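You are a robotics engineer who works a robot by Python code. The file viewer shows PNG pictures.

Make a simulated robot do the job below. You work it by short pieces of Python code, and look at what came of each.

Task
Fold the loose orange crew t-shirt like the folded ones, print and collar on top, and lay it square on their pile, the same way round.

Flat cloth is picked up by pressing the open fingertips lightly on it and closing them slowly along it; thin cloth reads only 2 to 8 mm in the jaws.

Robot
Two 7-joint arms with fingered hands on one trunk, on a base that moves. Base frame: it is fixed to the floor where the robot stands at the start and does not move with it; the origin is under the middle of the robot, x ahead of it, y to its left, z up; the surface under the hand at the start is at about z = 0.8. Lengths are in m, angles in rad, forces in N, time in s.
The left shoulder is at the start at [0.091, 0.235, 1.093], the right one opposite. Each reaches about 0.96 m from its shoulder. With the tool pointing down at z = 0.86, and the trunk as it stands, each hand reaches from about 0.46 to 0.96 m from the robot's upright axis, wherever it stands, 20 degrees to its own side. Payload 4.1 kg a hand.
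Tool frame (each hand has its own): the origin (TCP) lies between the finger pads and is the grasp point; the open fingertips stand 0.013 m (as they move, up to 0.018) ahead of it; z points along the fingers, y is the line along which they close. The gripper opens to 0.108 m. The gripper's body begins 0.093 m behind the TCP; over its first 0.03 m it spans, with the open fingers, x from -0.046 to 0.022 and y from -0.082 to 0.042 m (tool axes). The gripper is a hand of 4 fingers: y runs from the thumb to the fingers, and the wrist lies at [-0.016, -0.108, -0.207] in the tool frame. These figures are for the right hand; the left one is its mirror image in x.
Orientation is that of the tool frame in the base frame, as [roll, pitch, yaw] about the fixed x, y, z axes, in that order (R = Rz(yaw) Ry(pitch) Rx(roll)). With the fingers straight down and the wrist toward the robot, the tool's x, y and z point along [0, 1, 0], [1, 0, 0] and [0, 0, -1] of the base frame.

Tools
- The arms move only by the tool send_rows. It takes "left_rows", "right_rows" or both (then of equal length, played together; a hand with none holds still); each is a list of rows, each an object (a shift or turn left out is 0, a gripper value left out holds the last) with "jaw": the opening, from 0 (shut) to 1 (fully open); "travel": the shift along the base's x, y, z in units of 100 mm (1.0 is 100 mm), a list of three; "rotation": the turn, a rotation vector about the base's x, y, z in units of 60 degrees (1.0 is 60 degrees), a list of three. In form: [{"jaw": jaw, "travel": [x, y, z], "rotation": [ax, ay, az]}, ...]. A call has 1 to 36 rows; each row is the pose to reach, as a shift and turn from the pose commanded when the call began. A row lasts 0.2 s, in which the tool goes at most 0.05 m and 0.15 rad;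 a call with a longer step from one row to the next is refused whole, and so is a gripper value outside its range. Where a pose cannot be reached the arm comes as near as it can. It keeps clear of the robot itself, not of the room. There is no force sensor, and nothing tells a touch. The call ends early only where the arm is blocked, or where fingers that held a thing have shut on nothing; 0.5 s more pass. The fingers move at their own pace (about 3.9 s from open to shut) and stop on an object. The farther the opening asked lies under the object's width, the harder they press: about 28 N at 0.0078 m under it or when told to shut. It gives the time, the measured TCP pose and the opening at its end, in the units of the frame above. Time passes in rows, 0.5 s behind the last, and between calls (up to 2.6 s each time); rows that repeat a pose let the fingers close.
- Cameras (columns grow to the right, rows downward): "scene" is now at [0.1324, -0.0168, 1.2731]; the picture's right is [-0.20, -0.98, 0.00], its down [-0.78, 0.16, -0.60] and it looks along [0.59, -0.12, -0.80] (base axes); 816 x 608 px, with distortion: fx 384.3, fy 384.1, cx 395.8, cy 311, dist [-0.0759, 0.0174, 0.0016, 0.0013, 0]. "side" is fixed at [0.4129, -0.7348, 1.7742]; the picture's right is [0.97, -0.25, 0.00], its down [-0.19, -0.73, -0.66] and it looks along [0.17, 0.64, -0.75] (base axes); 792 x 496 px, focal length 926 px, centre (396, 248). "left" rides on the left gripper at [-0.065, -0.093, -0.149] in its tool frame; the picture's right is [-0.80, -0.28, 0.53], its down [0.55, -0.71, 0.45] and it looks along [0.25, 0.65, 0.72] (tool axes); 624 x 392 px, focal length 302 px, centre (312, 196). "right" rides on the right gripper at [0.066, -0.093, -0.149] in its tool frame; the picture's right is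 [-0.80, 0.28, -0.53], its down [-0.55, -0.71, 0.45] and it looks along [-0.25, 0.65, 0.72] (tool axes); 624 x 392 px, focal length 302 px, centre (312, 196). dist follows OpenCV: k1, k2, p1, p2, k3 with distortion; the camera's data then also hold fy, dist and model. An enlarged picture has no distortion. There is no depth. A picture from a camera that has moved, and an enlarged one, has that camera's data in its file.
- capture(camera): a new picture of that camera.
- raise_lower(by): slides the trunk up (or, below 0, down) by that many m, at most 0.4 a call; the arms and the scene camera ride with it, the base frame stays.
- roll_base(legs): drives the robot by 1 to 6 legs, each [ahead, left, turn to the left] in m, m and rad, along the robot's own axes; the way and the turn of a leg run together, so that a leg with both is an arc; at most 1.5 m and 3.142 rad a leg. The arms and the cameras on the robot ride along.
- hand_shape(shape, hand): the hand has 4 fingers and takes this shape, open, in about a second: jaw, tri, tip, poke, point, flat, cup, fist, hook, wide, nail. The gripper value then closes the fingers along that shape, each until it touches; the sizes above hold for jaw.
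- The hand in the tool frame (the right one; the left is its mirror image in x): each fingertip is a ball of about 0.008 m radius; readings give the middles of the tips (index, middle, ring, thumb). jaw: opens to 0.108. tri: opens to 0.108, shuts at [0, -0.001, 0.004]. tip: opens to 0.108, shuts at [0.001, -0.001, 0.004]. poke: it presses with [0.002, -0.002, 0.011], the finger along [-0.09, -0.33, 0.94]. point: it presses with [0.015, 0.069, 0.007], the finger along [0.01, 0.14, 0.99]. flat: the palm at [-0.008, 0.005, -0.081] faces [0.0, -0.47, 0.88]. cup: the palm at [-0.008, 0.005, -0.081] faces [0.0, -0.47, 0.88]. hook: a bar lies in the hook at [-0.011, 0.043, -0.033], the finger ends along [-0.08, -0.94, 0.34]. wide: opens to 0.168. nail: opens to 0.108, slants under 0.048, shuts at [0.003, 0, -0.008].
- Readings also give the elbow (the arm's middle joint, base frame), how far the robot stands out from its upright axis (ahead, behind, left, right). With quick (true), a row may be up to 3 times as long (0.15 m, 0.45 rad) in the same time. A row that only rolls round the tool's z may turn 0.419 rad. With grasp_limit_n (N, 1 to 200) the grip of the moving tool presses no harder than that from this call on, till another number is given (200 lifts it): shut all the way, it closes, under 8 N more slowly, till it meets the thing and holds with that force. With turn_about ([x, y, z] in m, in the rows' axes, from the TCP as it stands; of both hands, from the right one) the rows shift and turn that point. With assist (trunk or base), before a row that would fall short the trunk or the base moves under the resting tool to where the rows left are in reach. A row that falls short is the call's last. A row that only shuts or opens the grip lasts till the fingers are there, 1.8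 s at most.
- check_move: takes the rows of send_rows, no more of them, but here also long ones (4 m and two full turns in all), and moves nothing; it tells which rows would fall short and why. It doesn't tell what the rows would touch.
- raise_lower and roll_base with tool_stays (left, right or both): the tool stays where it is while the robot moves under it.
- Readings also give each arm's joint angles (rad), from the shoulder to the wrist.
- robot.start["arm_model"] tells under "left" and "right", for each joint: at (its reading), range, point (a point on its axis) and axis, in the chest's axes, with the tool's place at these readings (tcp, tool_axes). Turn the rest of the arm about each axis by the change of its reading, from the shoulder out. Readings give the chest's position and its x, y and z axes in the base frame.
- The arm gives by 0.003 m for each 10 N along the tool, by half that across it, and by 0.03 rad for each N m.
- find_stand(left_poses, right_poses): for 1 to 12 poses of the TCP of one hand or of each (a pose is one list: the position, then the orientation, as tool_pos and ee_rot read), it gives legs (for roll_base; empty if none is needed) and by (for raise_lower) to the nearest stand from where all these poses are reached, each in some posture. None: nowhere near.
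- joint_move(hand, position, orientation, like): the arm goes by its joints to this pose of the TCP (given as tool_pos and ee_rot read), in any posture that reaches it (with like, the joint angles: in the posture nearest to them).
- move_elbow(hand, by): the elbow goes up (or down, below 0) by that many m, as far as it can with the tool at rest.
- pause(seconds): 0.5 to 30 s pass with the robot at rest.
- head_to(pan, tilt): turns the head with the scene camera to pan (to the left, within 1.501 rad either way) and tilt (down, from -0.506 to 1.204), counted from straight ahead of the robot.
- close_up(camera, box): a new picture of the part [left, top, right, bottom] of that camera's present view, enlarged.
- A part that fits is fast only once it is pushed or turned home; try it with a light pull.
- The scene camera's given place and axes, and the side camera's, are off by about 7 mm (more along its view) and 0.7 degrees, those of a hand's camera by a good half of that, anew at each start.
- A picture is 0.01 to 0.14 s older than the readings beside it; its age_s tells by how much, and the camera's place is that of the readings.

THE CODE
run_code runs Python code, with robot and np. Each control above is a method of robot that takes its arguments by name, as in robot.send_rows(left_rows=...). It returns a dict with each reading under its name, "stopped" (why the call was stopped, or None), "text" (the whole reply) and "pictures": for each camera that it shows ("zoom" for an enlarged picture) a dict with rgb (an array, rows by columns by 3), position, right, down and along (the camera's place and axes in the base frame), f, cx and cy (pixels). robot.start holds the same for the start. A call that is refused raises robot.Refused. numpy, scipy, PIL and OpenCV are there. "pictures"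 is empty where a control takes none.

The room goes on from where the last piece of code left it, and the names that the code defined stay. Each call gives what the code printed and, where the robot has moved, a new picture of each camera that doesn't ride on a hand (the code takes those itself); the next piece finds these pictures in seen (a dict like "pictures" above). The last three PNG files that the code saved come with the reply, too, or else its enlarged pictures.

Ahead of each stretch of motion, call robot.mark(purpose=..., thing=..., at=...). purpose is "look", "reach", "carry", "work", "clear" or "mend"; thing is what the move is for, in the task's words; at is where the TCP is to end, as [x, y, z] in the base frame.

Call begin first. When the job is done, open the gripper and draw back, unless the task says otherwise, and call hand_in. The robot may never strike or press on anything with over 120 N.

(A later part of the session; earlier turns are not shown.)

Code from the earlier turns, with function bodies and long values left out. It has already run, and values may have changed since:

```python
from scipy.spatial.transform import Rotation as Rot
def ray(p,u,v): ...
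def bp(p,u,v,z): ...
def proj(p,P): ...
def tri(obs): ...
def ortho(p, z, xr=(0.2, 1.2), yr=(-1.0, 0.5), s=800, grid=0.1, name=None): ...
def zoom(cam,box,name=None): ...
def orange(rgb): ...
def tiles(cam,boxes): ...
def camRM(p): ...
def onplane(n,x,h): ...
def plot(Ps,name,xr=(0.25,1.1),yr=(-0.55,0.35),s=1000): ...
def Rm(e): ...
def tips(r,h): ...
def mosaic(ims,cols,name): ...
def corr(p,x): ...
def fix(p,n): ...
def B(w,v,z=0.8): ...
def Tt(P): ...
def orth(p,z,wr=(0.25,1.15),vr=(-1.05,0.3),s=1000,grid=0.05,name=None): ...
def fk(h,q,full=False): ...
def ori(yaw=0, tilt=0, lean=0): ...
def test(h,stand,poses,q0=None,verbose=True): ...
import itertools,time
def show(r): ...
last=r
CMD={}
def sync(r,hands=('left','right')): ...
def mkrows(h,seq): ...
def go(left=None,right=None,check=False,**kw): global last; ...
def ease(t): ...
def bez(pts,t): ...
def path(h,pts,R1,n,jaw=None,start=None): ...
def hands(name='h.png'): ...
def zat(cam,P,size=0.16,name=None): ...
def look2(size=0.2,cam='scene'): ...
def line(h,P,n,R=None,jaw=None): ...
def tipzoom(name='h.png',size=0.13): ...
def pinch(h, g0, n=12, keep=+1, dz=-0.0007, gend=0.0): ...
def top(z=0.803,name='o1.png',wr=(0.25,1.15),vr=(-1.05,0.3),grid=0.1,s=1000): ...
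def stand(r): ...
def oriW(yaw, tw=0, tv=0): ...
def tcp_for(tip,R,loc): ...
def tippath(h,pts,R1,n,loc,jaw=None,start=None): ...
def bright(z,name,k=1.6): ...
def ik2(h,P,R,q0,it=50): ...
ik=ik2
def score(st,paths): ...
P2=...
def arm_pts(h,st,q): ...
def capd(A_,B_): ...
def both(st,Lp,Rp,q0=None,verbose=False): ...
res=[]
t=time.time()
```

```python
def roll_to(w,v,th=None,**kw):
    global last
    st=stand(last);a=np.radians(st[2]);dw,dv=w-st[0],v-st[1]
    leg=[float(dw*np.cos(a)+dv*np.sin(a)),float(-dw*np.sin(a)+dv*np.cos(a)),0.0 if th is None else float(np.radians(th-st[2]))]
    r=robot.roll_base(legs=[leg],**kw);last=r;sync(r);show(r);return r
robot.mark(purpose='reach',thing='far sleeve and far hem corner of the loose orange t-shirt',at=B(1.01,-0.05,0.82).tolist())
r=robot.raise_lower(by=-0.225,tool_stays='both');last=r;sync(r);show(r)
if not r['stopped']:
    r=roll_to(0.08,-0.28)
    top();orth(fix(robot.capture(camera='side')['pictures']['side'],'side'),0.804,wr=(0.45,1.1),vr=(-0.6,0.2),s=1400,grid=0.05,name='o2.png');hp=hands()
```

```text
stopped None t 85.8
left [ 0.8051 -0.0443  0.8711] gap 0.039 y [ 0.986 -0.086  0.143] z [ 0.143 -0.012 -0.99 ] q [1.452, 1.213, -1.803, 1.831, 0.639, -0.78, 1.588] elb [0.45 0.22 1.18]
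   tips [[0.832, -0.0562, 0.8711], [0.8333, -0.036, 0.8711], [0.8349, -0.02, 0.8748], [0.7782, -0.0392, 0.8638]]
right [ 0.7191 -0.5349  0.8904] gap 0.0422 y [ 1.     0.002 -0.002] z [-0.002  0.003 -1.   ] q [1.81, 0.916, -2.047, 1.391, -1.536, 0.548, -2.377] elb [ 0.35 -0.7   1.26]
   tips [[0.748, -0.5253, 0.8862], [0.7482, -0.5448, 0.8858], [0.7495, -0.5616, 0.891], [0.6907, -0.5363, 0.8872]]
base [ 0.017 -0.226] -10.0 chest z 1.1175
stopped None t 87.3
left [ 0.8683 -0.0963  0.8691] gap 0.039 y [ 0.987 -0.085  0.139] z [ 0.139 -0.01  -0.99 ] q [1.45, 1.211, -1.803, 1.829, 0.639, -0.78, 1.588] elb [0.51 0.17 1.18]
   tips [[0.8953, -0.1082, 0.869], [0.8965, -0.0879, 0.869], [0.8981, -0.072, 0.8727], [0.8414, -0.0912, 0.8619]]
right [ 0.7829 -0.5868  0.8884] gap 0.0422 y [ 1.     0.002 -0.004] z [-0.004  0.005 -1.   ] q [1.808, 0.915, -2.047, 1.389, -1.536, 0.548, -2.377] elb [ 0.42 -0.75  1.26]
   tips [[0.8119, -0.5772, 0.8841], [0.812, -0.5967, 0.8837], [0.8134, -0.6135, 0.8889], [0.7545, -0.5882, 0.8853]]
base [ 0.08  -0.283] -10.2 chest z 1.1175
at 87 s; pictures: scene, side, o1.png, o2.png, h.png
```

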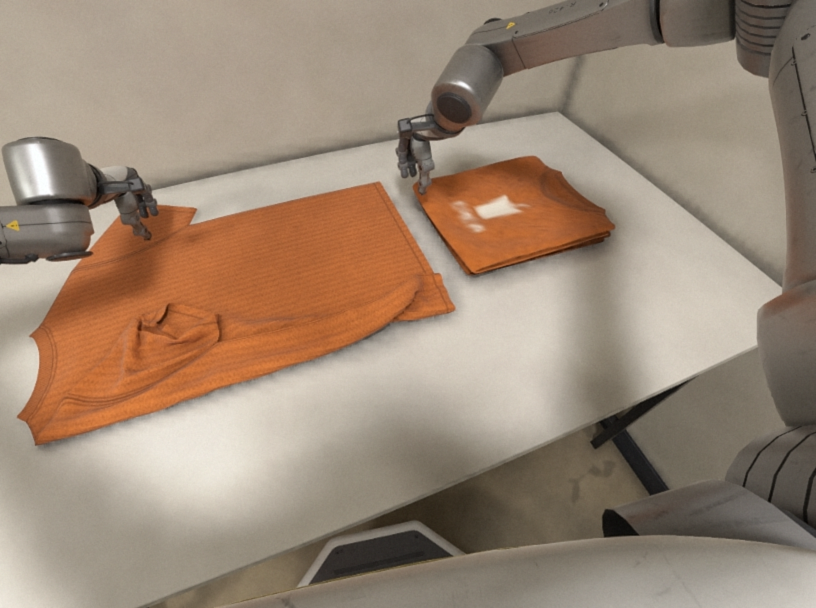

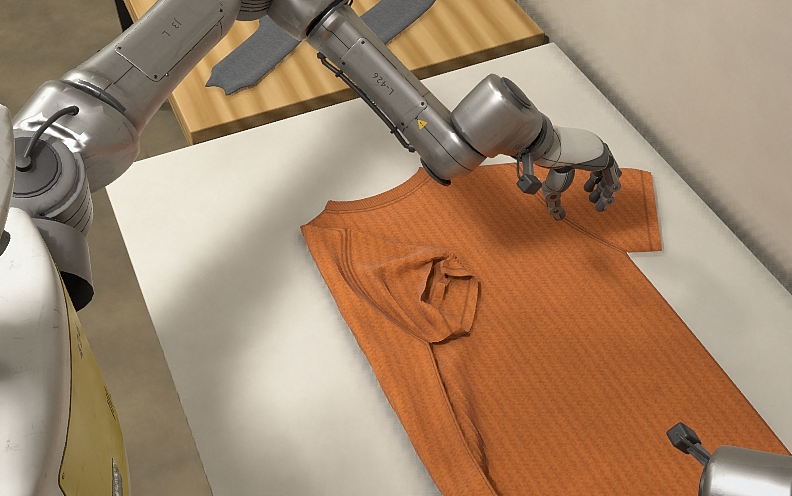

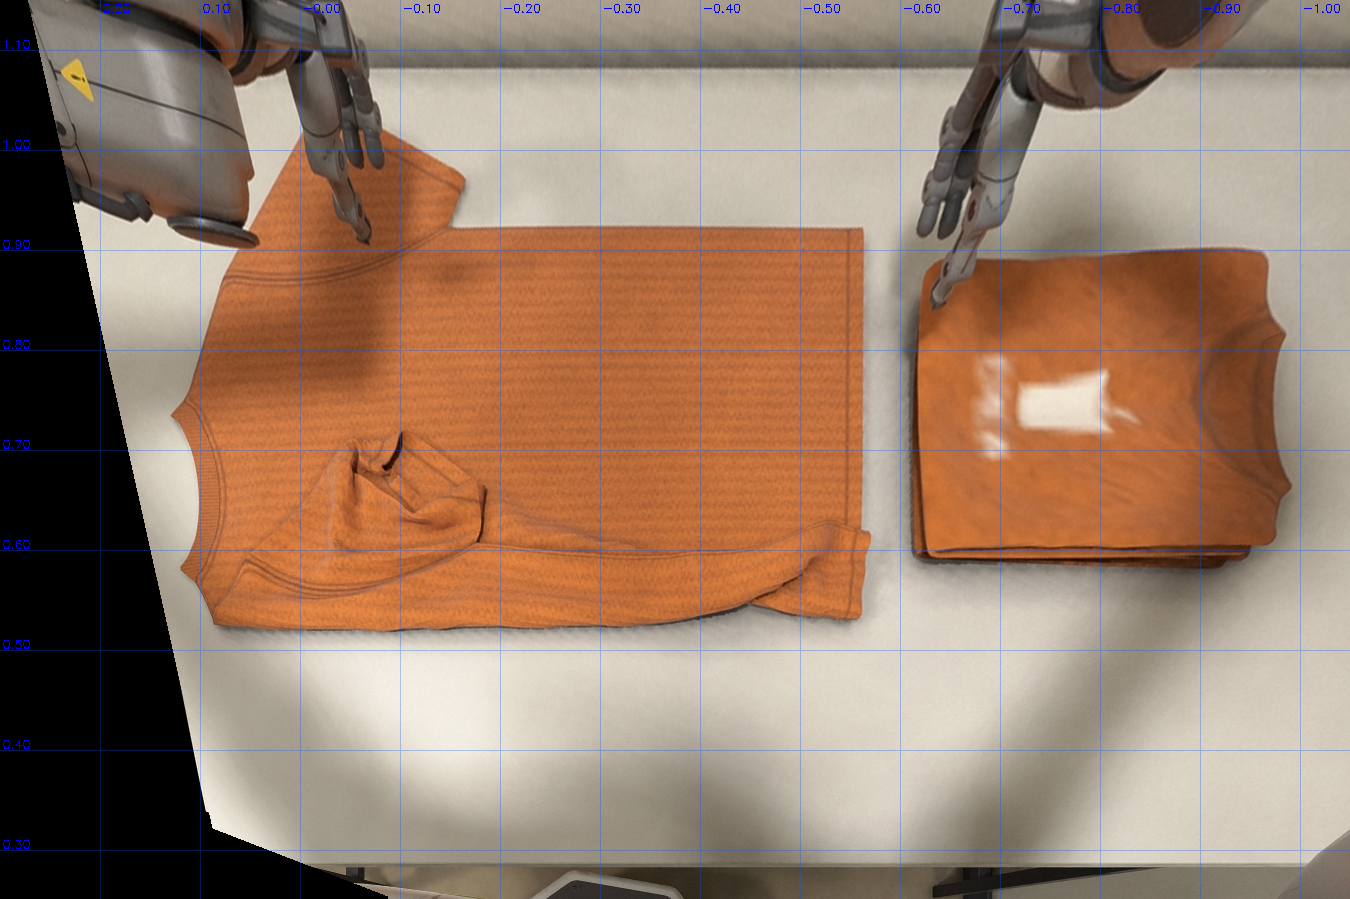

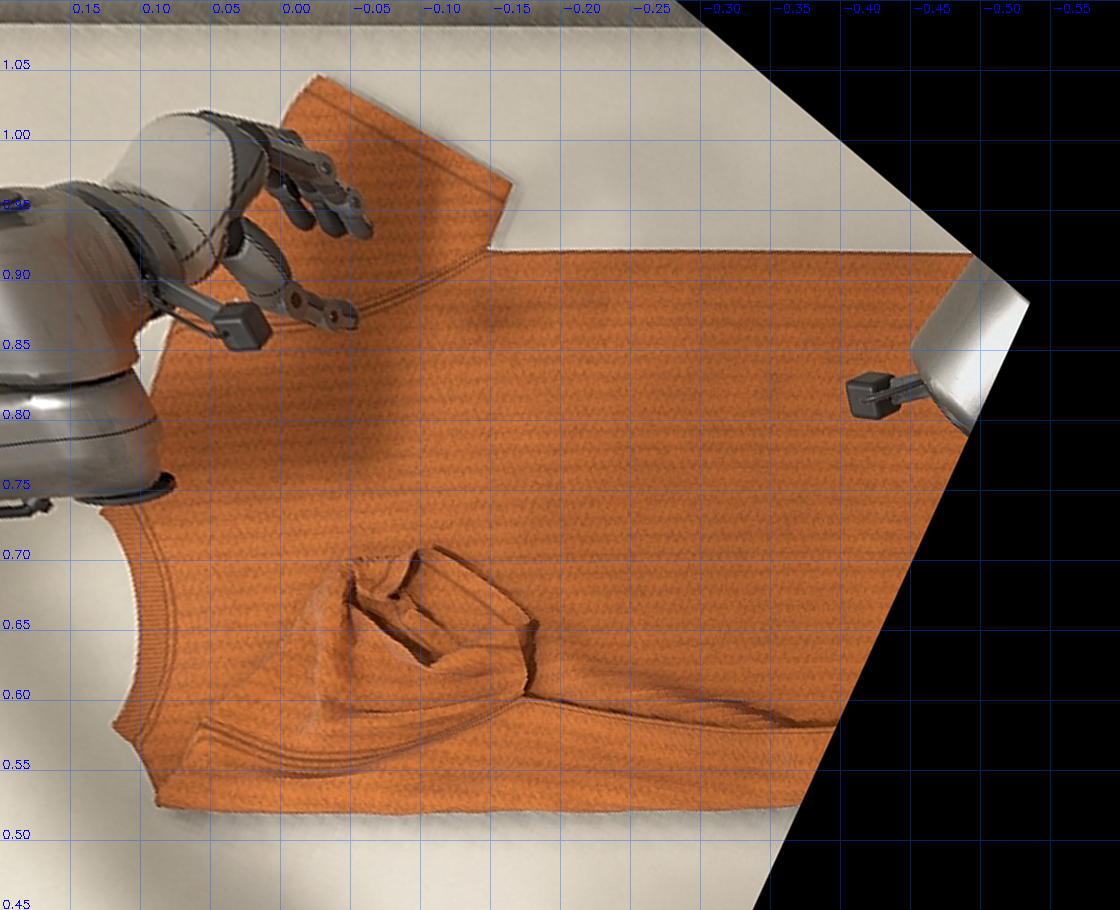

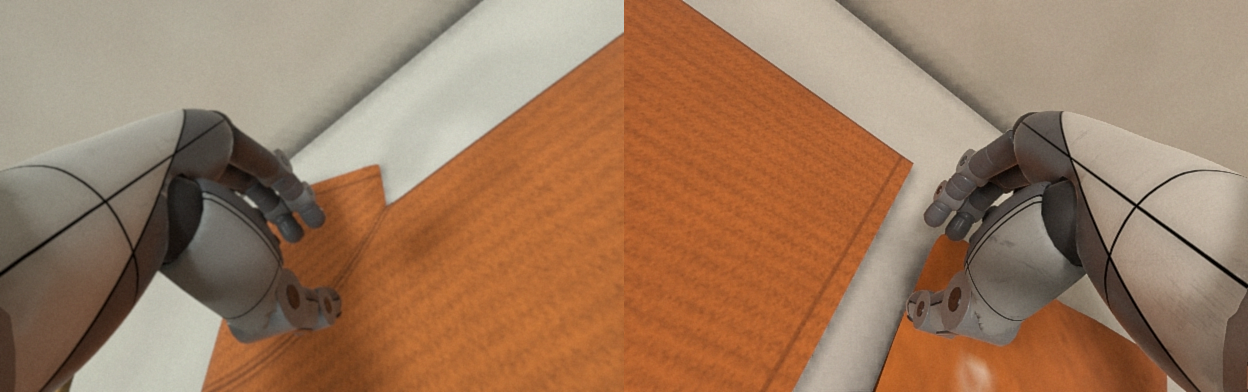

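```python
sdp=fix(seen['side'],'side')
Xp,e=tri([(hp['left'],378,164),(sdp,662,251)]);print('cuff corner',np.round(Tt(Xp),4),e)
print('hem corner',np.round(Tt(bp(hp['right'],913-624,162,0.802)),4))
RL=ori(-29,-1.3);RR=ori(0,-1.3)
L=path('left',[[0.99,-0.05,0.875],[1.0125,-0.043,0.835]],RL,9,0.425)
L+=path('left',[[1.0125,-0.043,0.812]],RL,4,start=L[-1][:2])
Rr=path('right',[[0.88,-0.54,0.885],[0.901,-0.535,0.835]],RR,9,0.425)
Rr+=path('right',[[0.901,-0.535,0.812]],RR,4,start=Rr[-1][:2])
c=go(L,Rr,check=True)
if 'every row is in reach' in c['text']:
    r=go(L,Rr);tipzoom(size=0.15);zat('side',CMD['left'][0],0.2,'s.png')
```

```text
cuff corner [ 0.9703 -0.1663  0.8035] [array([0.8, 0.5]), array([ 0.3, -0.6])]
hem corner [ 0.9238 -0.5619  0.802 ]
every row is in reach
left fingertips at the last pose, as now bent (base frame): [[1.027, 0.114, 0.808], [1.033, 0.132, 0.808], [1.039, 0.148, 0.812], [0.978, 0.143, 0.81]]
right fingertips at the last pose, as now bent (base frame): [[1.007, -0.359, 0.809], [1.01, -0.377, 0.809], [1.014, -0.394, 0.813], [0.951, -0.379, 0.811]]
stopped None t 90.5
left [ 1.0131 -0.0416  0.8158] gap 0.0452 y [ 0.874 -0.485 -0.023] z [-0.021  0.009 -1.   ] q [1.283, 0.641, -1.021, 0.443, 1.581, -0.906, -0.398] elb [ 0.58 -0.01  1.08]
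   tips [[1.0354, -0.0642, 0.8113], [1.0442, -0.0476, 0.8113], [1.0534, -0.0321, 0.815], [0.9873, -0.024, 0.8143]]
right [ 0.9004 -0.5337  0.8138] gap 0.0456 y [ 1.    -0.001 -0.02 ] z [-0.02  0.   -1.  ] q [1.548, 0.529, -1.868, 0.714, -1.292, 0.623, -2.786] elb [ 0.49 -0.65  1.14]
   tips [[0.9302, -0.5242, 0.8089], [0.9302, -0.5438, 0.8089], [0.9315, -0.5605, 0.8128], [0.8695, -0.5365, 0.8115]]
base [ 0.08  -0.283] -10.2 chest z 1.1151
at 91 s; pictures: scene, side, h.png, s.png
```

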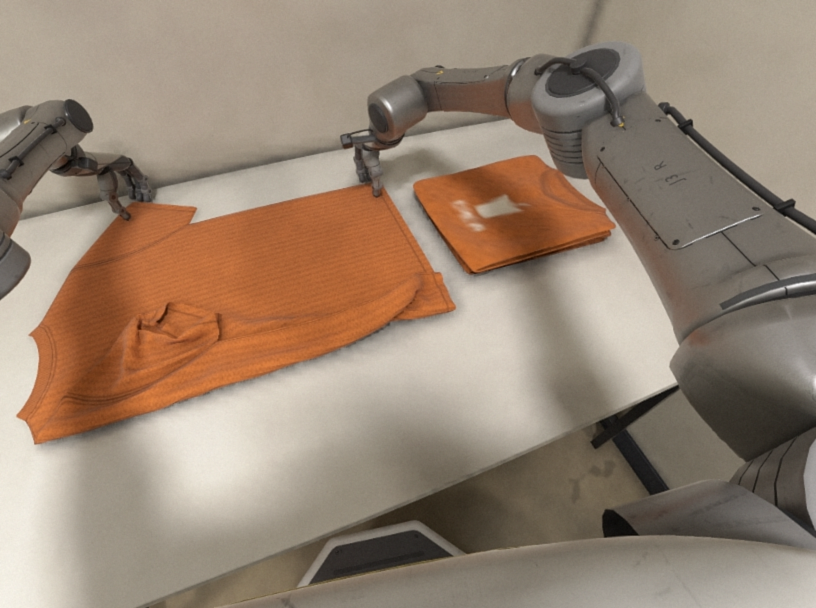

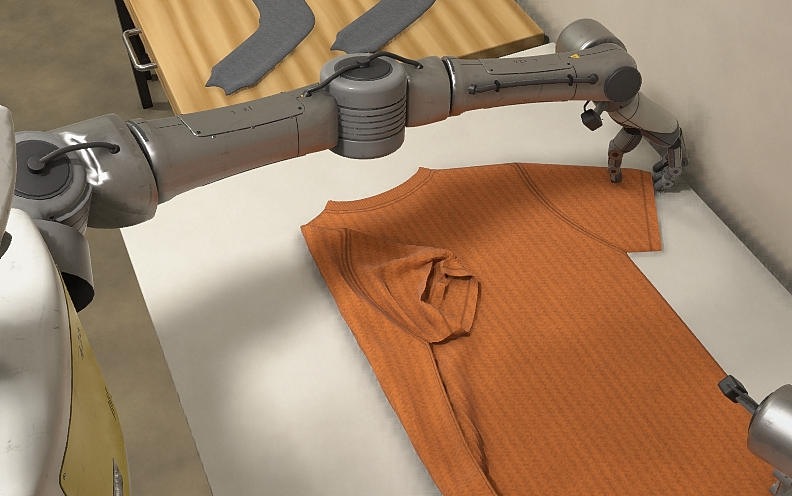

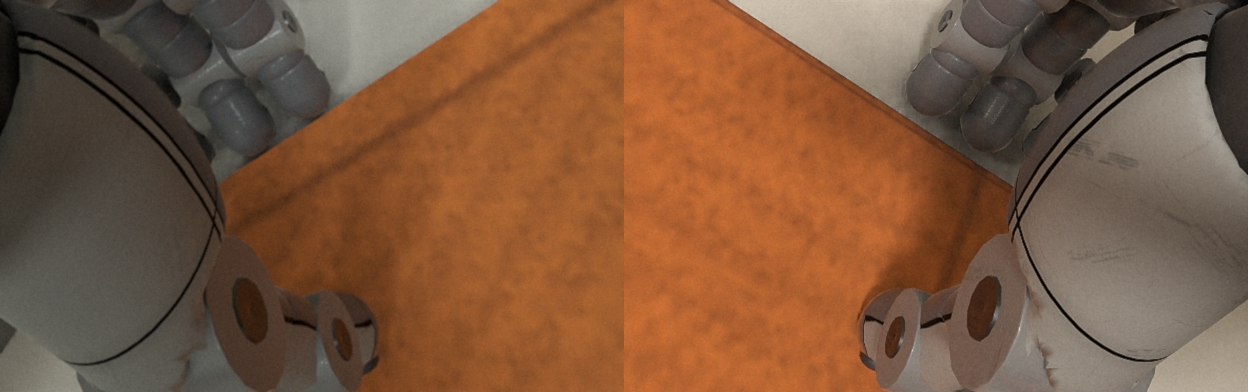

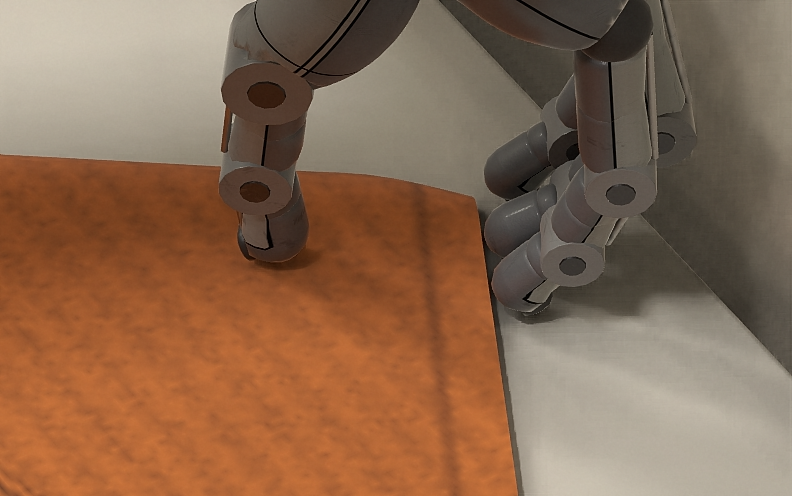

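```python
r=go(line('left',[1.0125,-0.043,0.8085],2,R=ori(-29,-0.8)),line('right',[0.901,-0.535,0.811],2,R=ori(0,-0.8)))
print(r['left_fingertips'],r['right_fingertips'])
zat('side',CMD['left'][0],0.2,'s.png');
```

```text
stopped None t 91.4
left [ 1.0131 -0.0418  0.8141] gap 0.0454 y [ 0.873 -0.487 -0.014] z [-0.013  0.005 -1.   ] q [1.272, 0.649, -1.019, 0.466, 1.578, -0.895, -0.387] elb [ 0.58 -0.    1.07]
   tips [[1.0353, -0.0644, 0.8099], [1.0442, -0.0479, 0.8099], [1.0534, -0.0324, 0.8135], [0.9873, -0.0241, 0.8123]]
right [ 0.9001 -0.5333  0.8137] gap 0.0464 y [ 1.    -0.001 -0.018] z [-0.018  0.    -1.   ] q [1.548, 0.527, -1.868, 0.712, -1.292, 0.623, -2.787] elb [ 0.49 -0.65  1.14]
   tips [[0.931, -0.5244, 0.8088], [0.9311, -0.5433, 0.8093], [0.9312, -0.5601, 0.8128], [0.8692, -0.5361, 0.8113]]
base [ 0.08  -0.283] -10.2 chest z 1.1151
[[-0.0089, 0.0305, 0.0038], [0.0099, 0.0302, 0.0038], [0.0279, 0.0306, 0.0001], [0.0029, -0.0311, 0.0022]] [[0.0089, 0.031, 0.0044], [-0.01, 0.0311, 0.0039], [-0.0268, 0.0311, 0.0004], [-0.0028, -0.0309, 0.0029]]
at 91 s; pictures: scene, side, s.png
```

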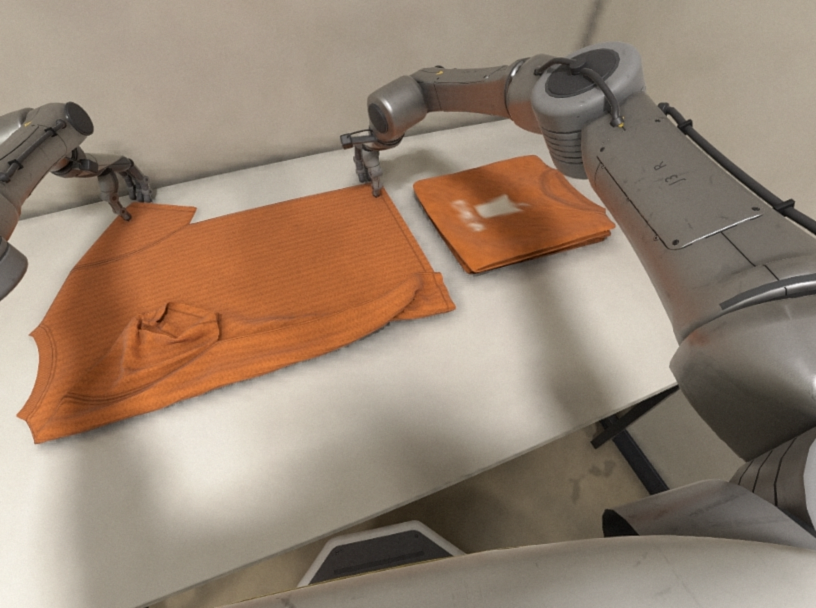

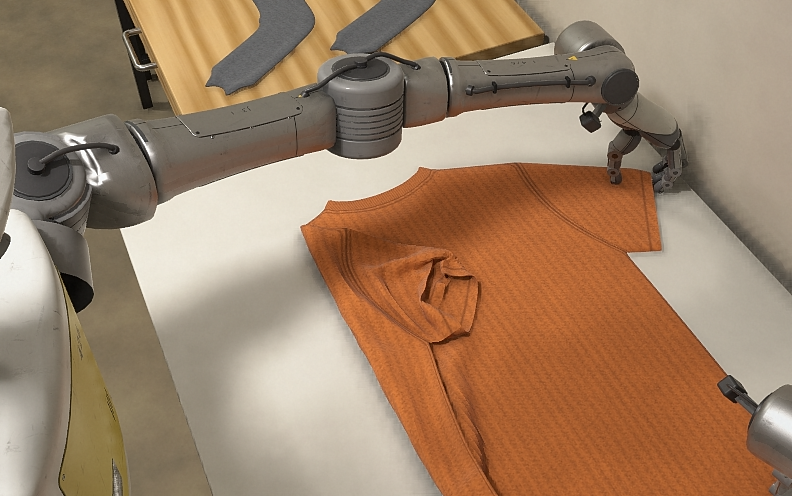

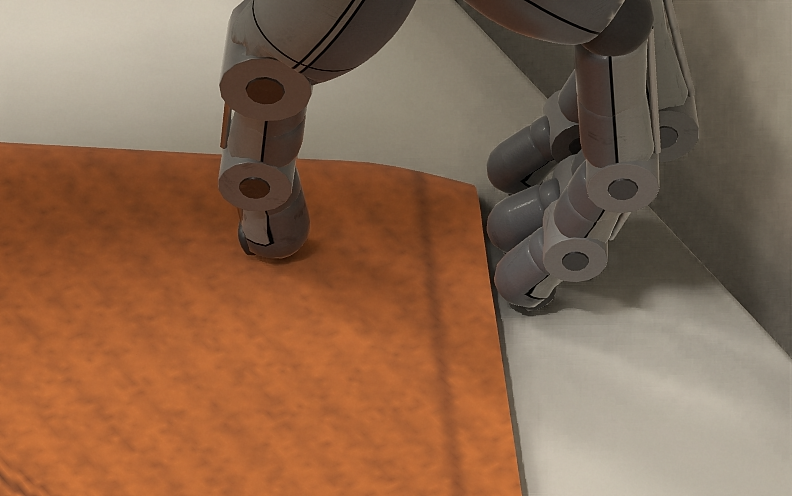

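```python
def pinch(h,g0,keep=+1,dz=0.0,step=0.0042,gend=0.0,gw=0.005,hold=3):
    P,R=CMD[h];y=R[:,1].copy();y[2]=0;out=[]
    n=int(np.ceil((g0-0.012)/step));gs=list(np.linspace(g0,0.012,n+1)[1:])+[gend]*hold
    gp=g0
    for k,g in enumerate(gs):
        gp=max(g,gp-0.0052,gw)
        out.append((P+keep*y*(g0-gp)/2+[0,0,dz*min(1,(k+1)/n)],R,g/0.108))
    return out
r=go(pinch('left',0.046,keep=-1),pinch('right',0.046,keep=-1),grasp_limit_n=10)
print(r['left_fingertips'],r['right_fingertips'])
a=zat('left',CMD['left'][0],0.13);b=zat('right',CMD['right'][0],0.13);bright({'rgb':np.hstack([a['rgb'],b['rgb']])},'h.png',1.3)
a=zat('side',CMD['left'][0],0.2);b=zat('scene',CMD['right'][0],0.2);mosaic([a['rgb'],b['rgb']],2,'s.png')
```

```text
stopped None t 94.3
left [ 0.9931 -0.0325  0.8138] gap 0.0135 y [ 0.874 -0.485 -0.007] z [-0.006  0.003 -1.   ] q [1.171, 0.82, -1.054, 0.843, 1.492, -0.853, -0.148] elb [0.56 0.07 1.06]
   tips [[0.9991, -0.0446, 0.8109], [1.0074, -0.0293, 0.811], [1.0145, -0.0139, 0.8139], [0.9875, -0.032, 0.8144]]
right [ 0.8796 -0.5339  0.8126] gap 0.0131 y [ 1.    -0.001 -0.011] z [-0.011 -0.003 -1.   ] q [1.588, 0.586, -1.922, 0.864, -1.367, 0.579, -2.646] elb [ 0.49 -0.67  1.16]
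   tips [[0.8912, -0.5256, 0.8094], [0.8907, -0.5442, 0.8095], [0.8889, -0.5608, 0.8129], [0.8739, -0.5318, 0.8125]]
base [ 0.08  -0.283] -10.2 chest z 1.115
[[-0.0076, 0.0111, 0.0028], [0.0098, 0.011, 0.0027], [0.0267, 0.0097, -0.0002], [-0.0022, -0.0052, -0.0006]] [[0.0083, 0.0116, 0.0031], [-0.0103, 0.0111, 0.003], [-0.0269, 0.0093, -0.0003], [0.0021, -0.0057, 0.0002]]
at 94 s; pictures: scene, side, h.png, s.png
```

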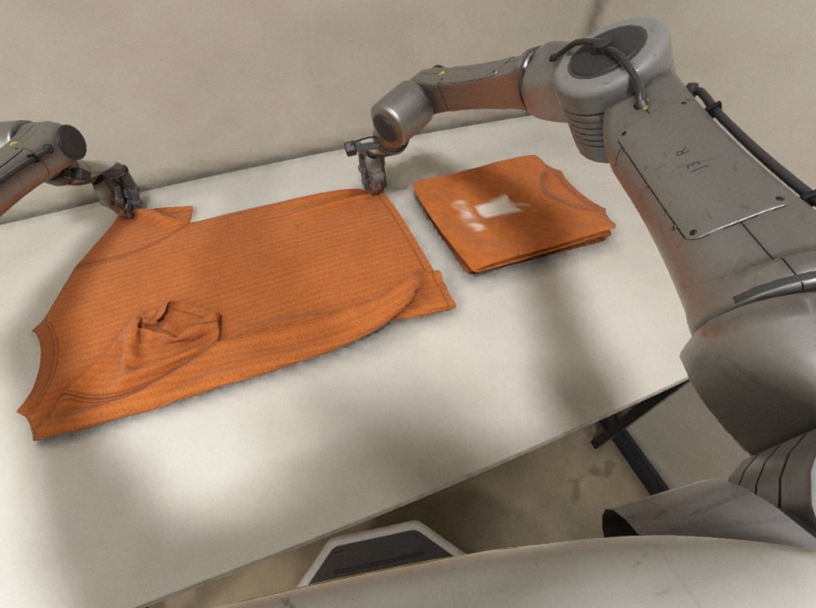

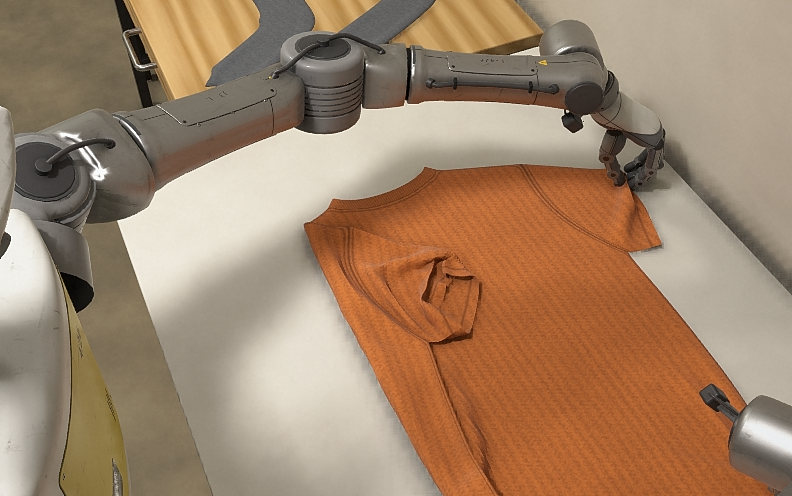

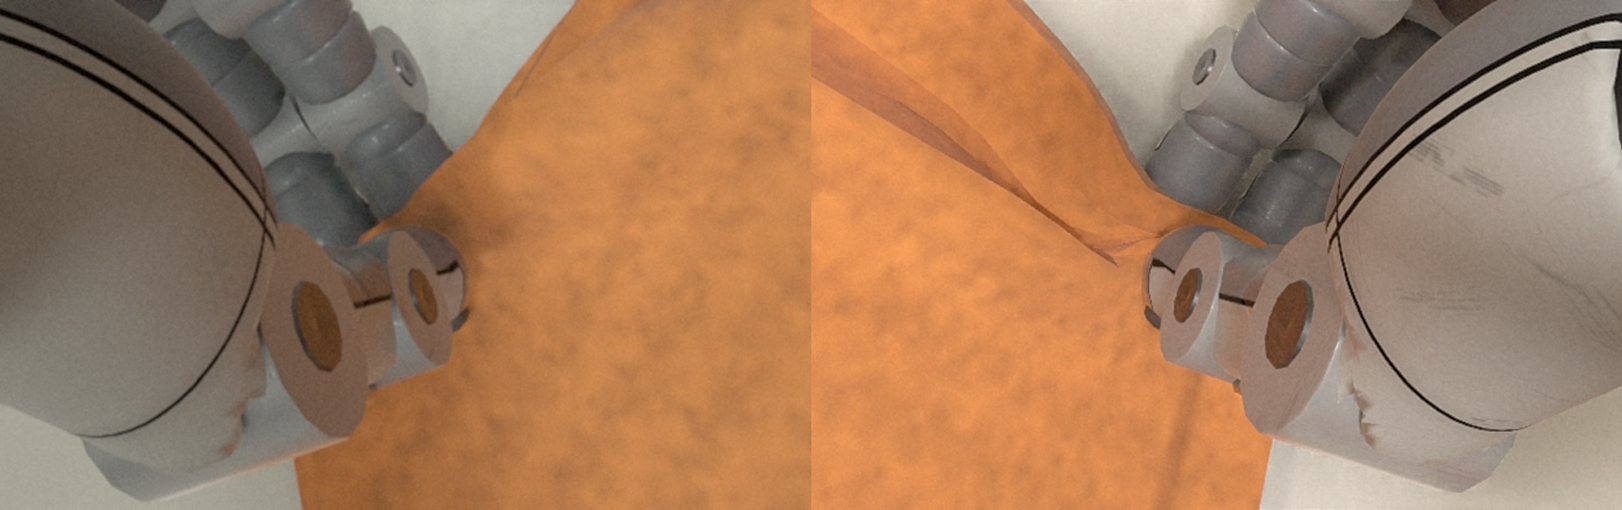

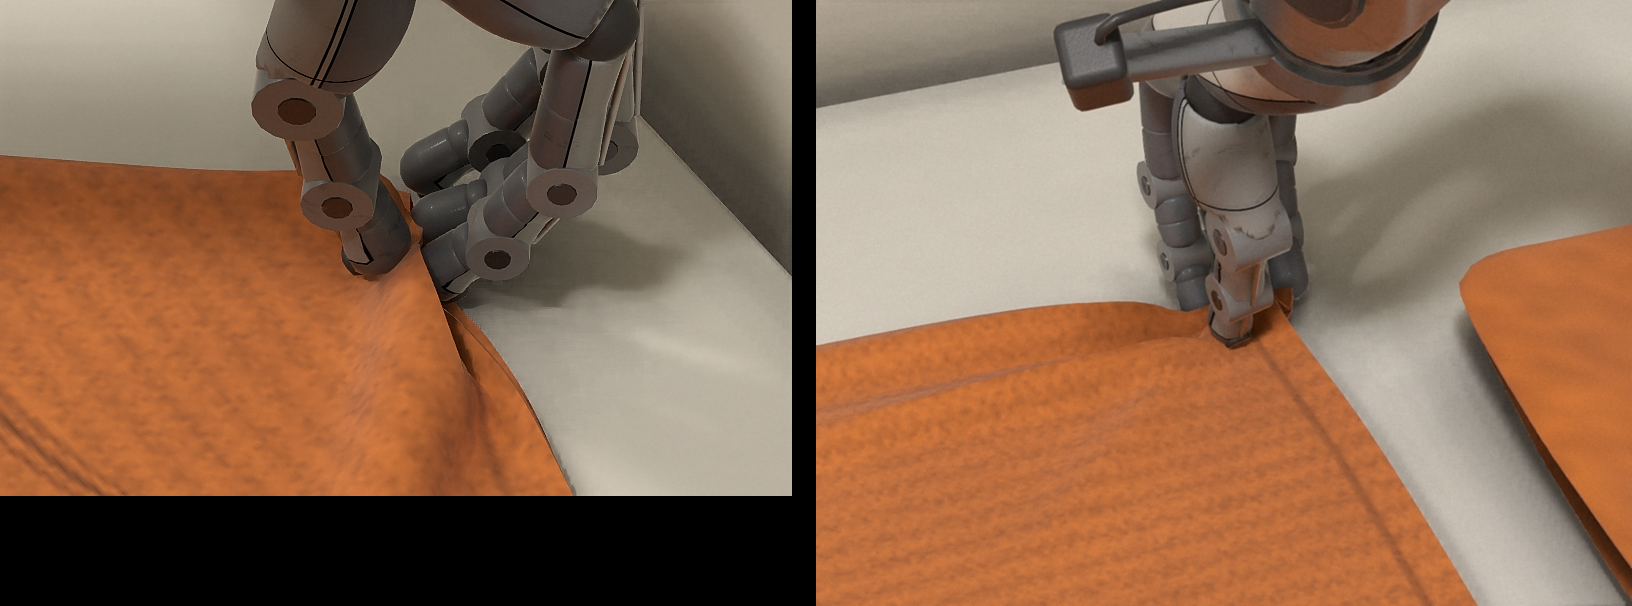

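```python
robot.mark(purpose='work',thing='far side of the loose orange t-shirt (fold in)',at=B(0.625,-0.035,0.85).tolist())
L=path('left',[[0.955,-0.034,0.89],[0.90,-0.035,0.95],[0.845,-0.035,0.958]],ori(-3,3),12)
Rr=path('right',[[0.874,-0.535,0.84],[0.862,-0.535,0.856],[0.848,-0.535,0.858]],ori(0,4),12)
r=go(L,Rr)
print(r['left_fingertips'],r['right_fingertips'])
a=zat('left',CMD['left'][0],0.25);b=zat('right',CMD['right'][0],0.2);bright({'rgb':np.hstack([a['rgb'],b['rgb']])},'h.png',1.3)
top();
```

```text
stopped None t 98.0
left [ 0.8423 -0.0346  0.9634] gap 0.0068 y [ 0.997 -0.055  0.058] z [ 0.058 -0.001 -0.998] q [1.075, 1.312, -1.005, 1.911, 0.969, -1.171, 1.072] elb [0.47 0.22 1.13]
   tips [[0.852, -0.0426, 0.9597], [0.8528, -0.0244, 0.961], [0.8501, -0.0082, 0.9629], [0.8377, -0.0354, 0.9623]]
right [ 0.8484 -0.5344  0.8594] gap 0.0074 y [ 0.997 -0.001  0.074] z [ 0.074  0.002 -0.997] q [1.754, 0.696, -2.054, 1.157, -1.555, 0.482, -2.311] elb [ 0.47 -0.69  1.23]
   tips [[0.859, -0.525, 0.8571], [0.8593, -0.5437, 0.8559], [0.8552, -0.5613, 0.8604], [0.8431, -0.5313, 0.8564]]
base [ 0.08  -0.283] -10.2 chest z 1.1179
[[-0.0075, 0.0099, 0.0043], [0.0107, 0.0098, 0.003], [0.0268, 0.0063, 0.0009], [-0.0011, -0.0046, 0.0008]] [[0.0094, 0.0104, 0.0031], [-0.0093, 0.0107, 0.0043], [-0.0269, 0.0069, -0.0005], [0.0031, -0.0055, 0.0026]]
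at 99 s; pictures: scene, side, h.png, o1.png
```

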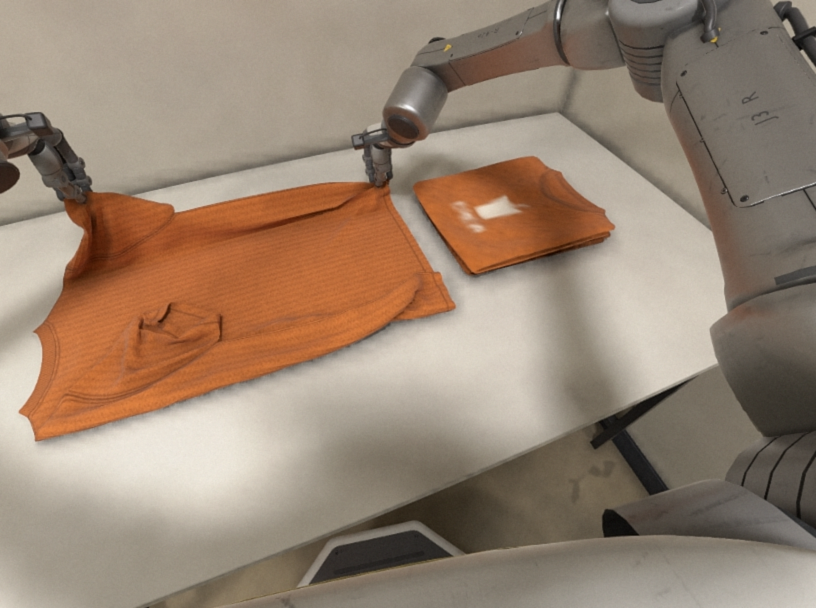

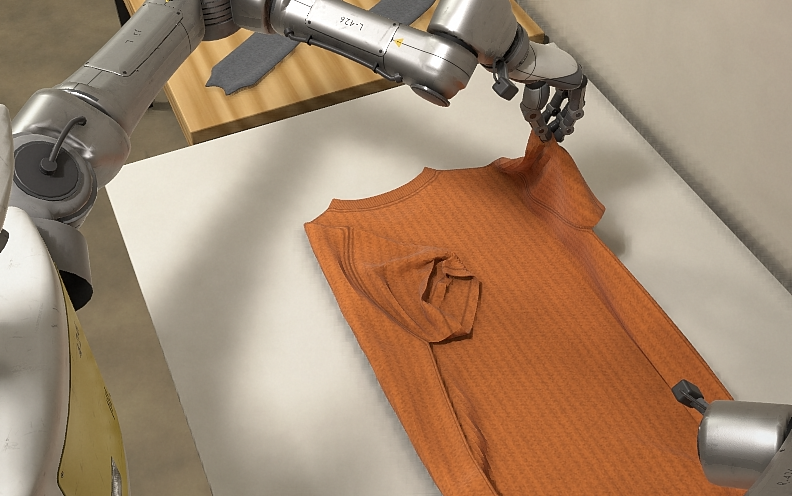

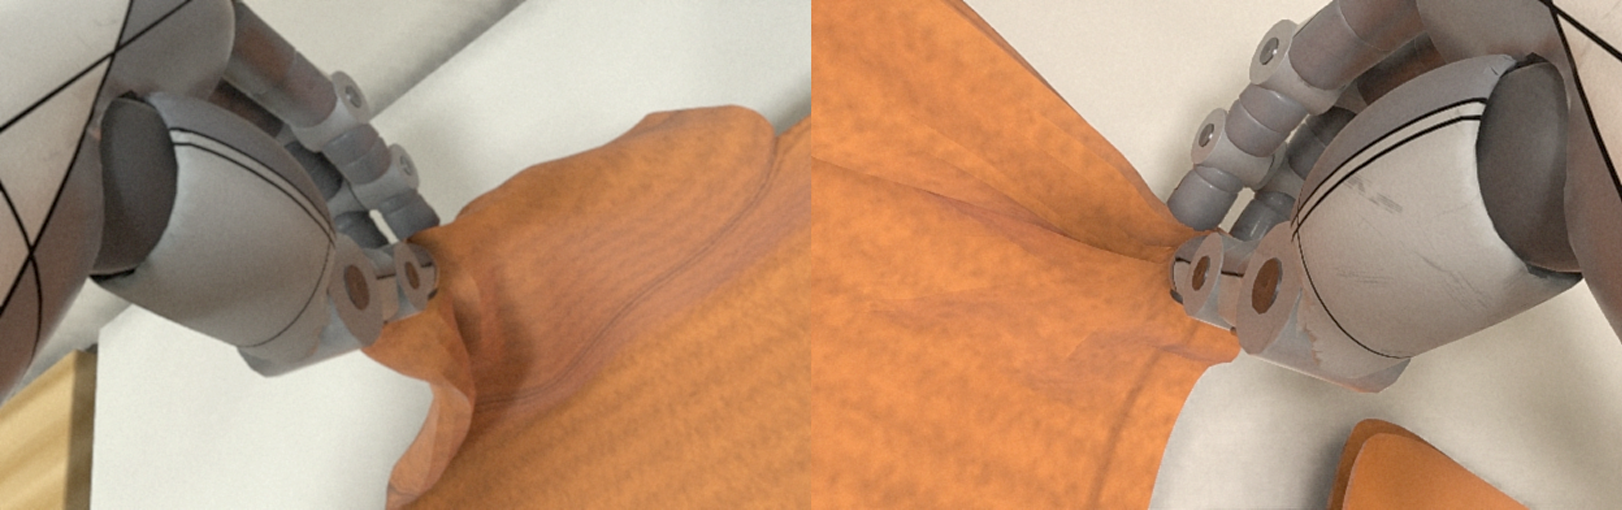

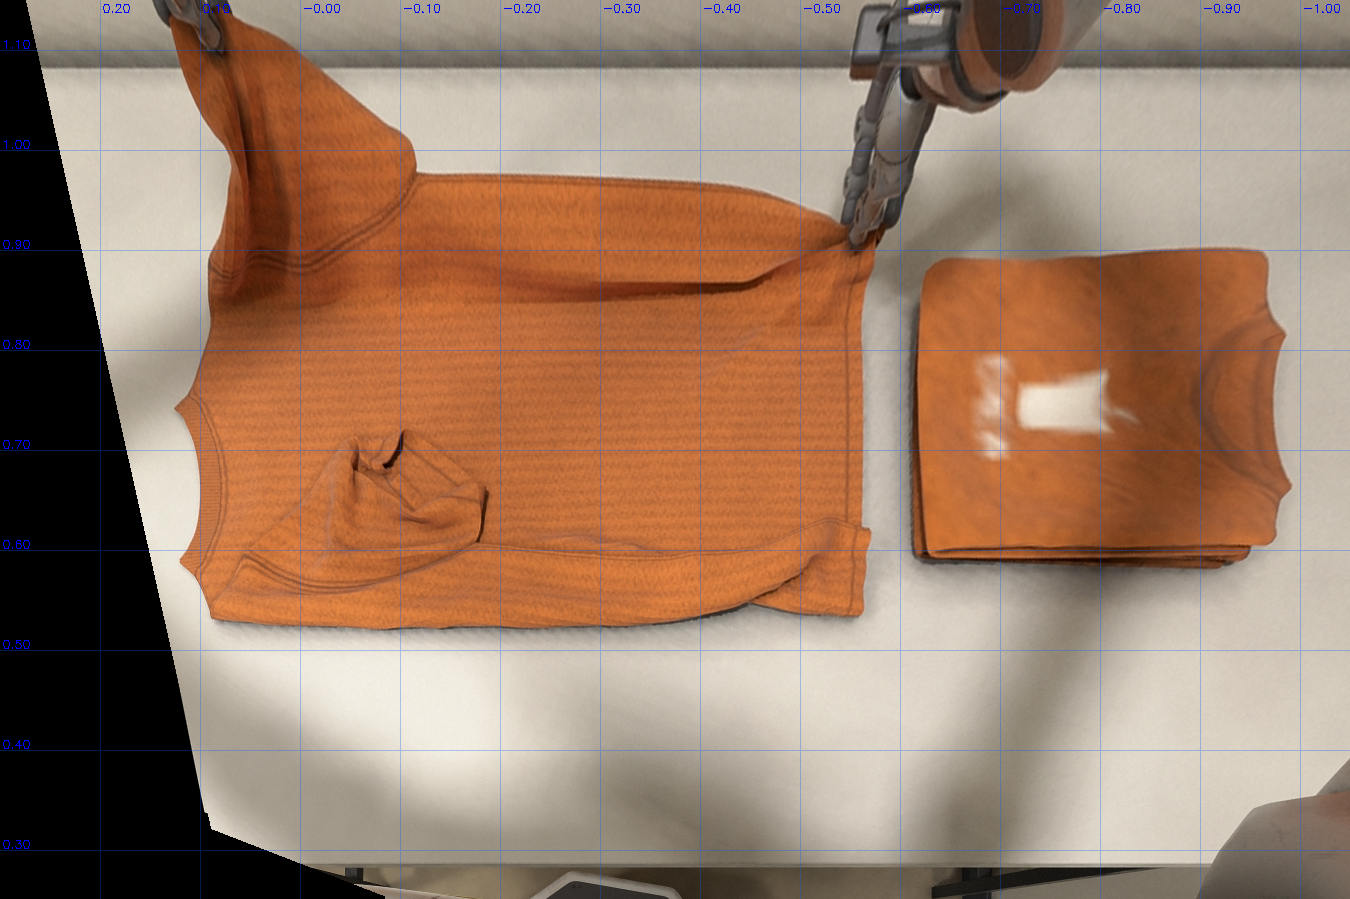

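```python
r=roll_to(0.012,-0.28,tool_stays='both')
L=path('left',[[0.82,-0.035,1.0],[0.75,-0.035,1.0],[0.68,-0.035,0.93],[0.628,-0.035,0.852]],ori(14,3),16)
Rr=path('right',[[0.84,-0.535,0.885],[0.80,-0.535,0.888],[0.77,-0.535,0.865],[0.757,-0.535,0.832]],ori(0,12),16)
print(np.round([l[0] for l in L],3)[::2].tolist(),np.round([l[0] for l in Rr],3)[::2].tolist())
c=go(L,Rr,check=True)
if 'every row is in reach' in c['text'] and not r['stopped']:
    r=go(L,Rr)
    a=zat('left',CMD['left'][0],0.25);b=zat('right',CMD['right'][0],0.2);bright({'rgb':np.hstack([a['rgb'],b['rgb']])},'h.png',1.3)
    top();orth(fix(robot.capture(camera='side')['pictures']['side'],'side'),0.808,wr=(0.45,1.0),vr=(-0.6,0.2),s=1400,grid=0.05,name='o2.png')
```

```text
stopped None t 101.6
left [ 0.8424 -0.0368  0.9631] gap 0.0068 y [ 0.997 -0.059  0.058] z [ 0.058 -0.001 -0.998] q [1.157, 1.176, -1.038, 1.637, 1.004, -1.131, 0.929] elb [0.44 0.18 1.12]
   tips [[0.8521, -0.0449, 0.9594], [0.853, -0.0267, 0.9607], [0.8503, -0.0104, 0.9626], [0.8378, -0.0377, 0.962]]
right [ 0.8474 -0.5382  0.859 ] gap 0.0015 y [ 0.997 -0.004  0.074] z [ 0.074  0.002 -0.997] q [1.602, 0.569, -1.876, 0.763, -1.33, 0.567, -2.735] elb [ 0.42 -0.66  1.16]
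   tips [[0.8553, -0.5291, 0.8555], [0.8562, -0.5481, 0.856], [0.851, -0.5649, 0.859], [0.8407, -0.5365, 0.8563]]
base [ 0.015 -0.274] -10.4 chest z 1.1187
[[0.837, -0.036, 0.97], [0.814, -0.036, 0.983], [0.777, -0.035, 0.982], [0.738, -0.035, 0.966], [0.702, -0.035, 0.939], [0.672, -0.035, 0.909], [0.649, -0.035, 0.881], [0.633, -0.035, 0.859]] [[0.846, -0.538, 0.863], [0.839, -0.537, 0.872], [0.824, -0.536, 0.878], [0.806, -0.535, 0.877], [0.788, -0.535, 0.87], [0.774, -0.535, 0.858], [0.764, -0.535, 0.846], [0.758, -0.535, 0.835]]
every row is in reach
left fingertips at the last pose, as now bent (base frame): [[0.637, 0.07, 0.849], [0.63, 0.086, 0.85], [0.619, 0.1, 0.853], [0.621, 0.069, 0.851]]
right fingertips at the last pose, as now bent (base frame): [[0.844, -0.387, 0.83], [0.848, -0.406, 0.83], [0.845, -0.423, 0.833], [0.831, -0.396, 0.829]]
stopped None t 105.3
left [ 0.6271 -0.0355  0.8523] gap 0.0068 y [0.97  0.239 0.053] z [ 0.052  0.008 -0.999] q [0.787, 1.375, -1.101, 2.356, 0.559, -1.422, 1.721] elb [0.35 0.26 1.09]
   tips [[0.6387, -0.0404, 0.8486], [0.6342, -0.0228, 0.8498], [0.6268, -0.008, 0.8516], [0.6229, -0.0377, 0.8513]]
right [ 0.7562 -0.5353  0.8329] gap 0.0015 y [ 0.978 -0.001  0.21 ] z [ 0.21  -0.    -0.978] q [1.761, 0.719, -2.058, 1.381, -2.206, 0.487, -1.651] elb [ 0.39 -0.69  1.23]
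   tips [[0.7645, -0.5262, 0.8305], [0.7654, -0.5452, 0.8312], [0.7599, -0.562, 0.8335], [0.75, -0.5337, 0.8293]]
base [ 0.015 -0.274] -10.4 chest z 1.1184
at 105 s; pictures: scene, side, h.png, o1.png, o2.png
```

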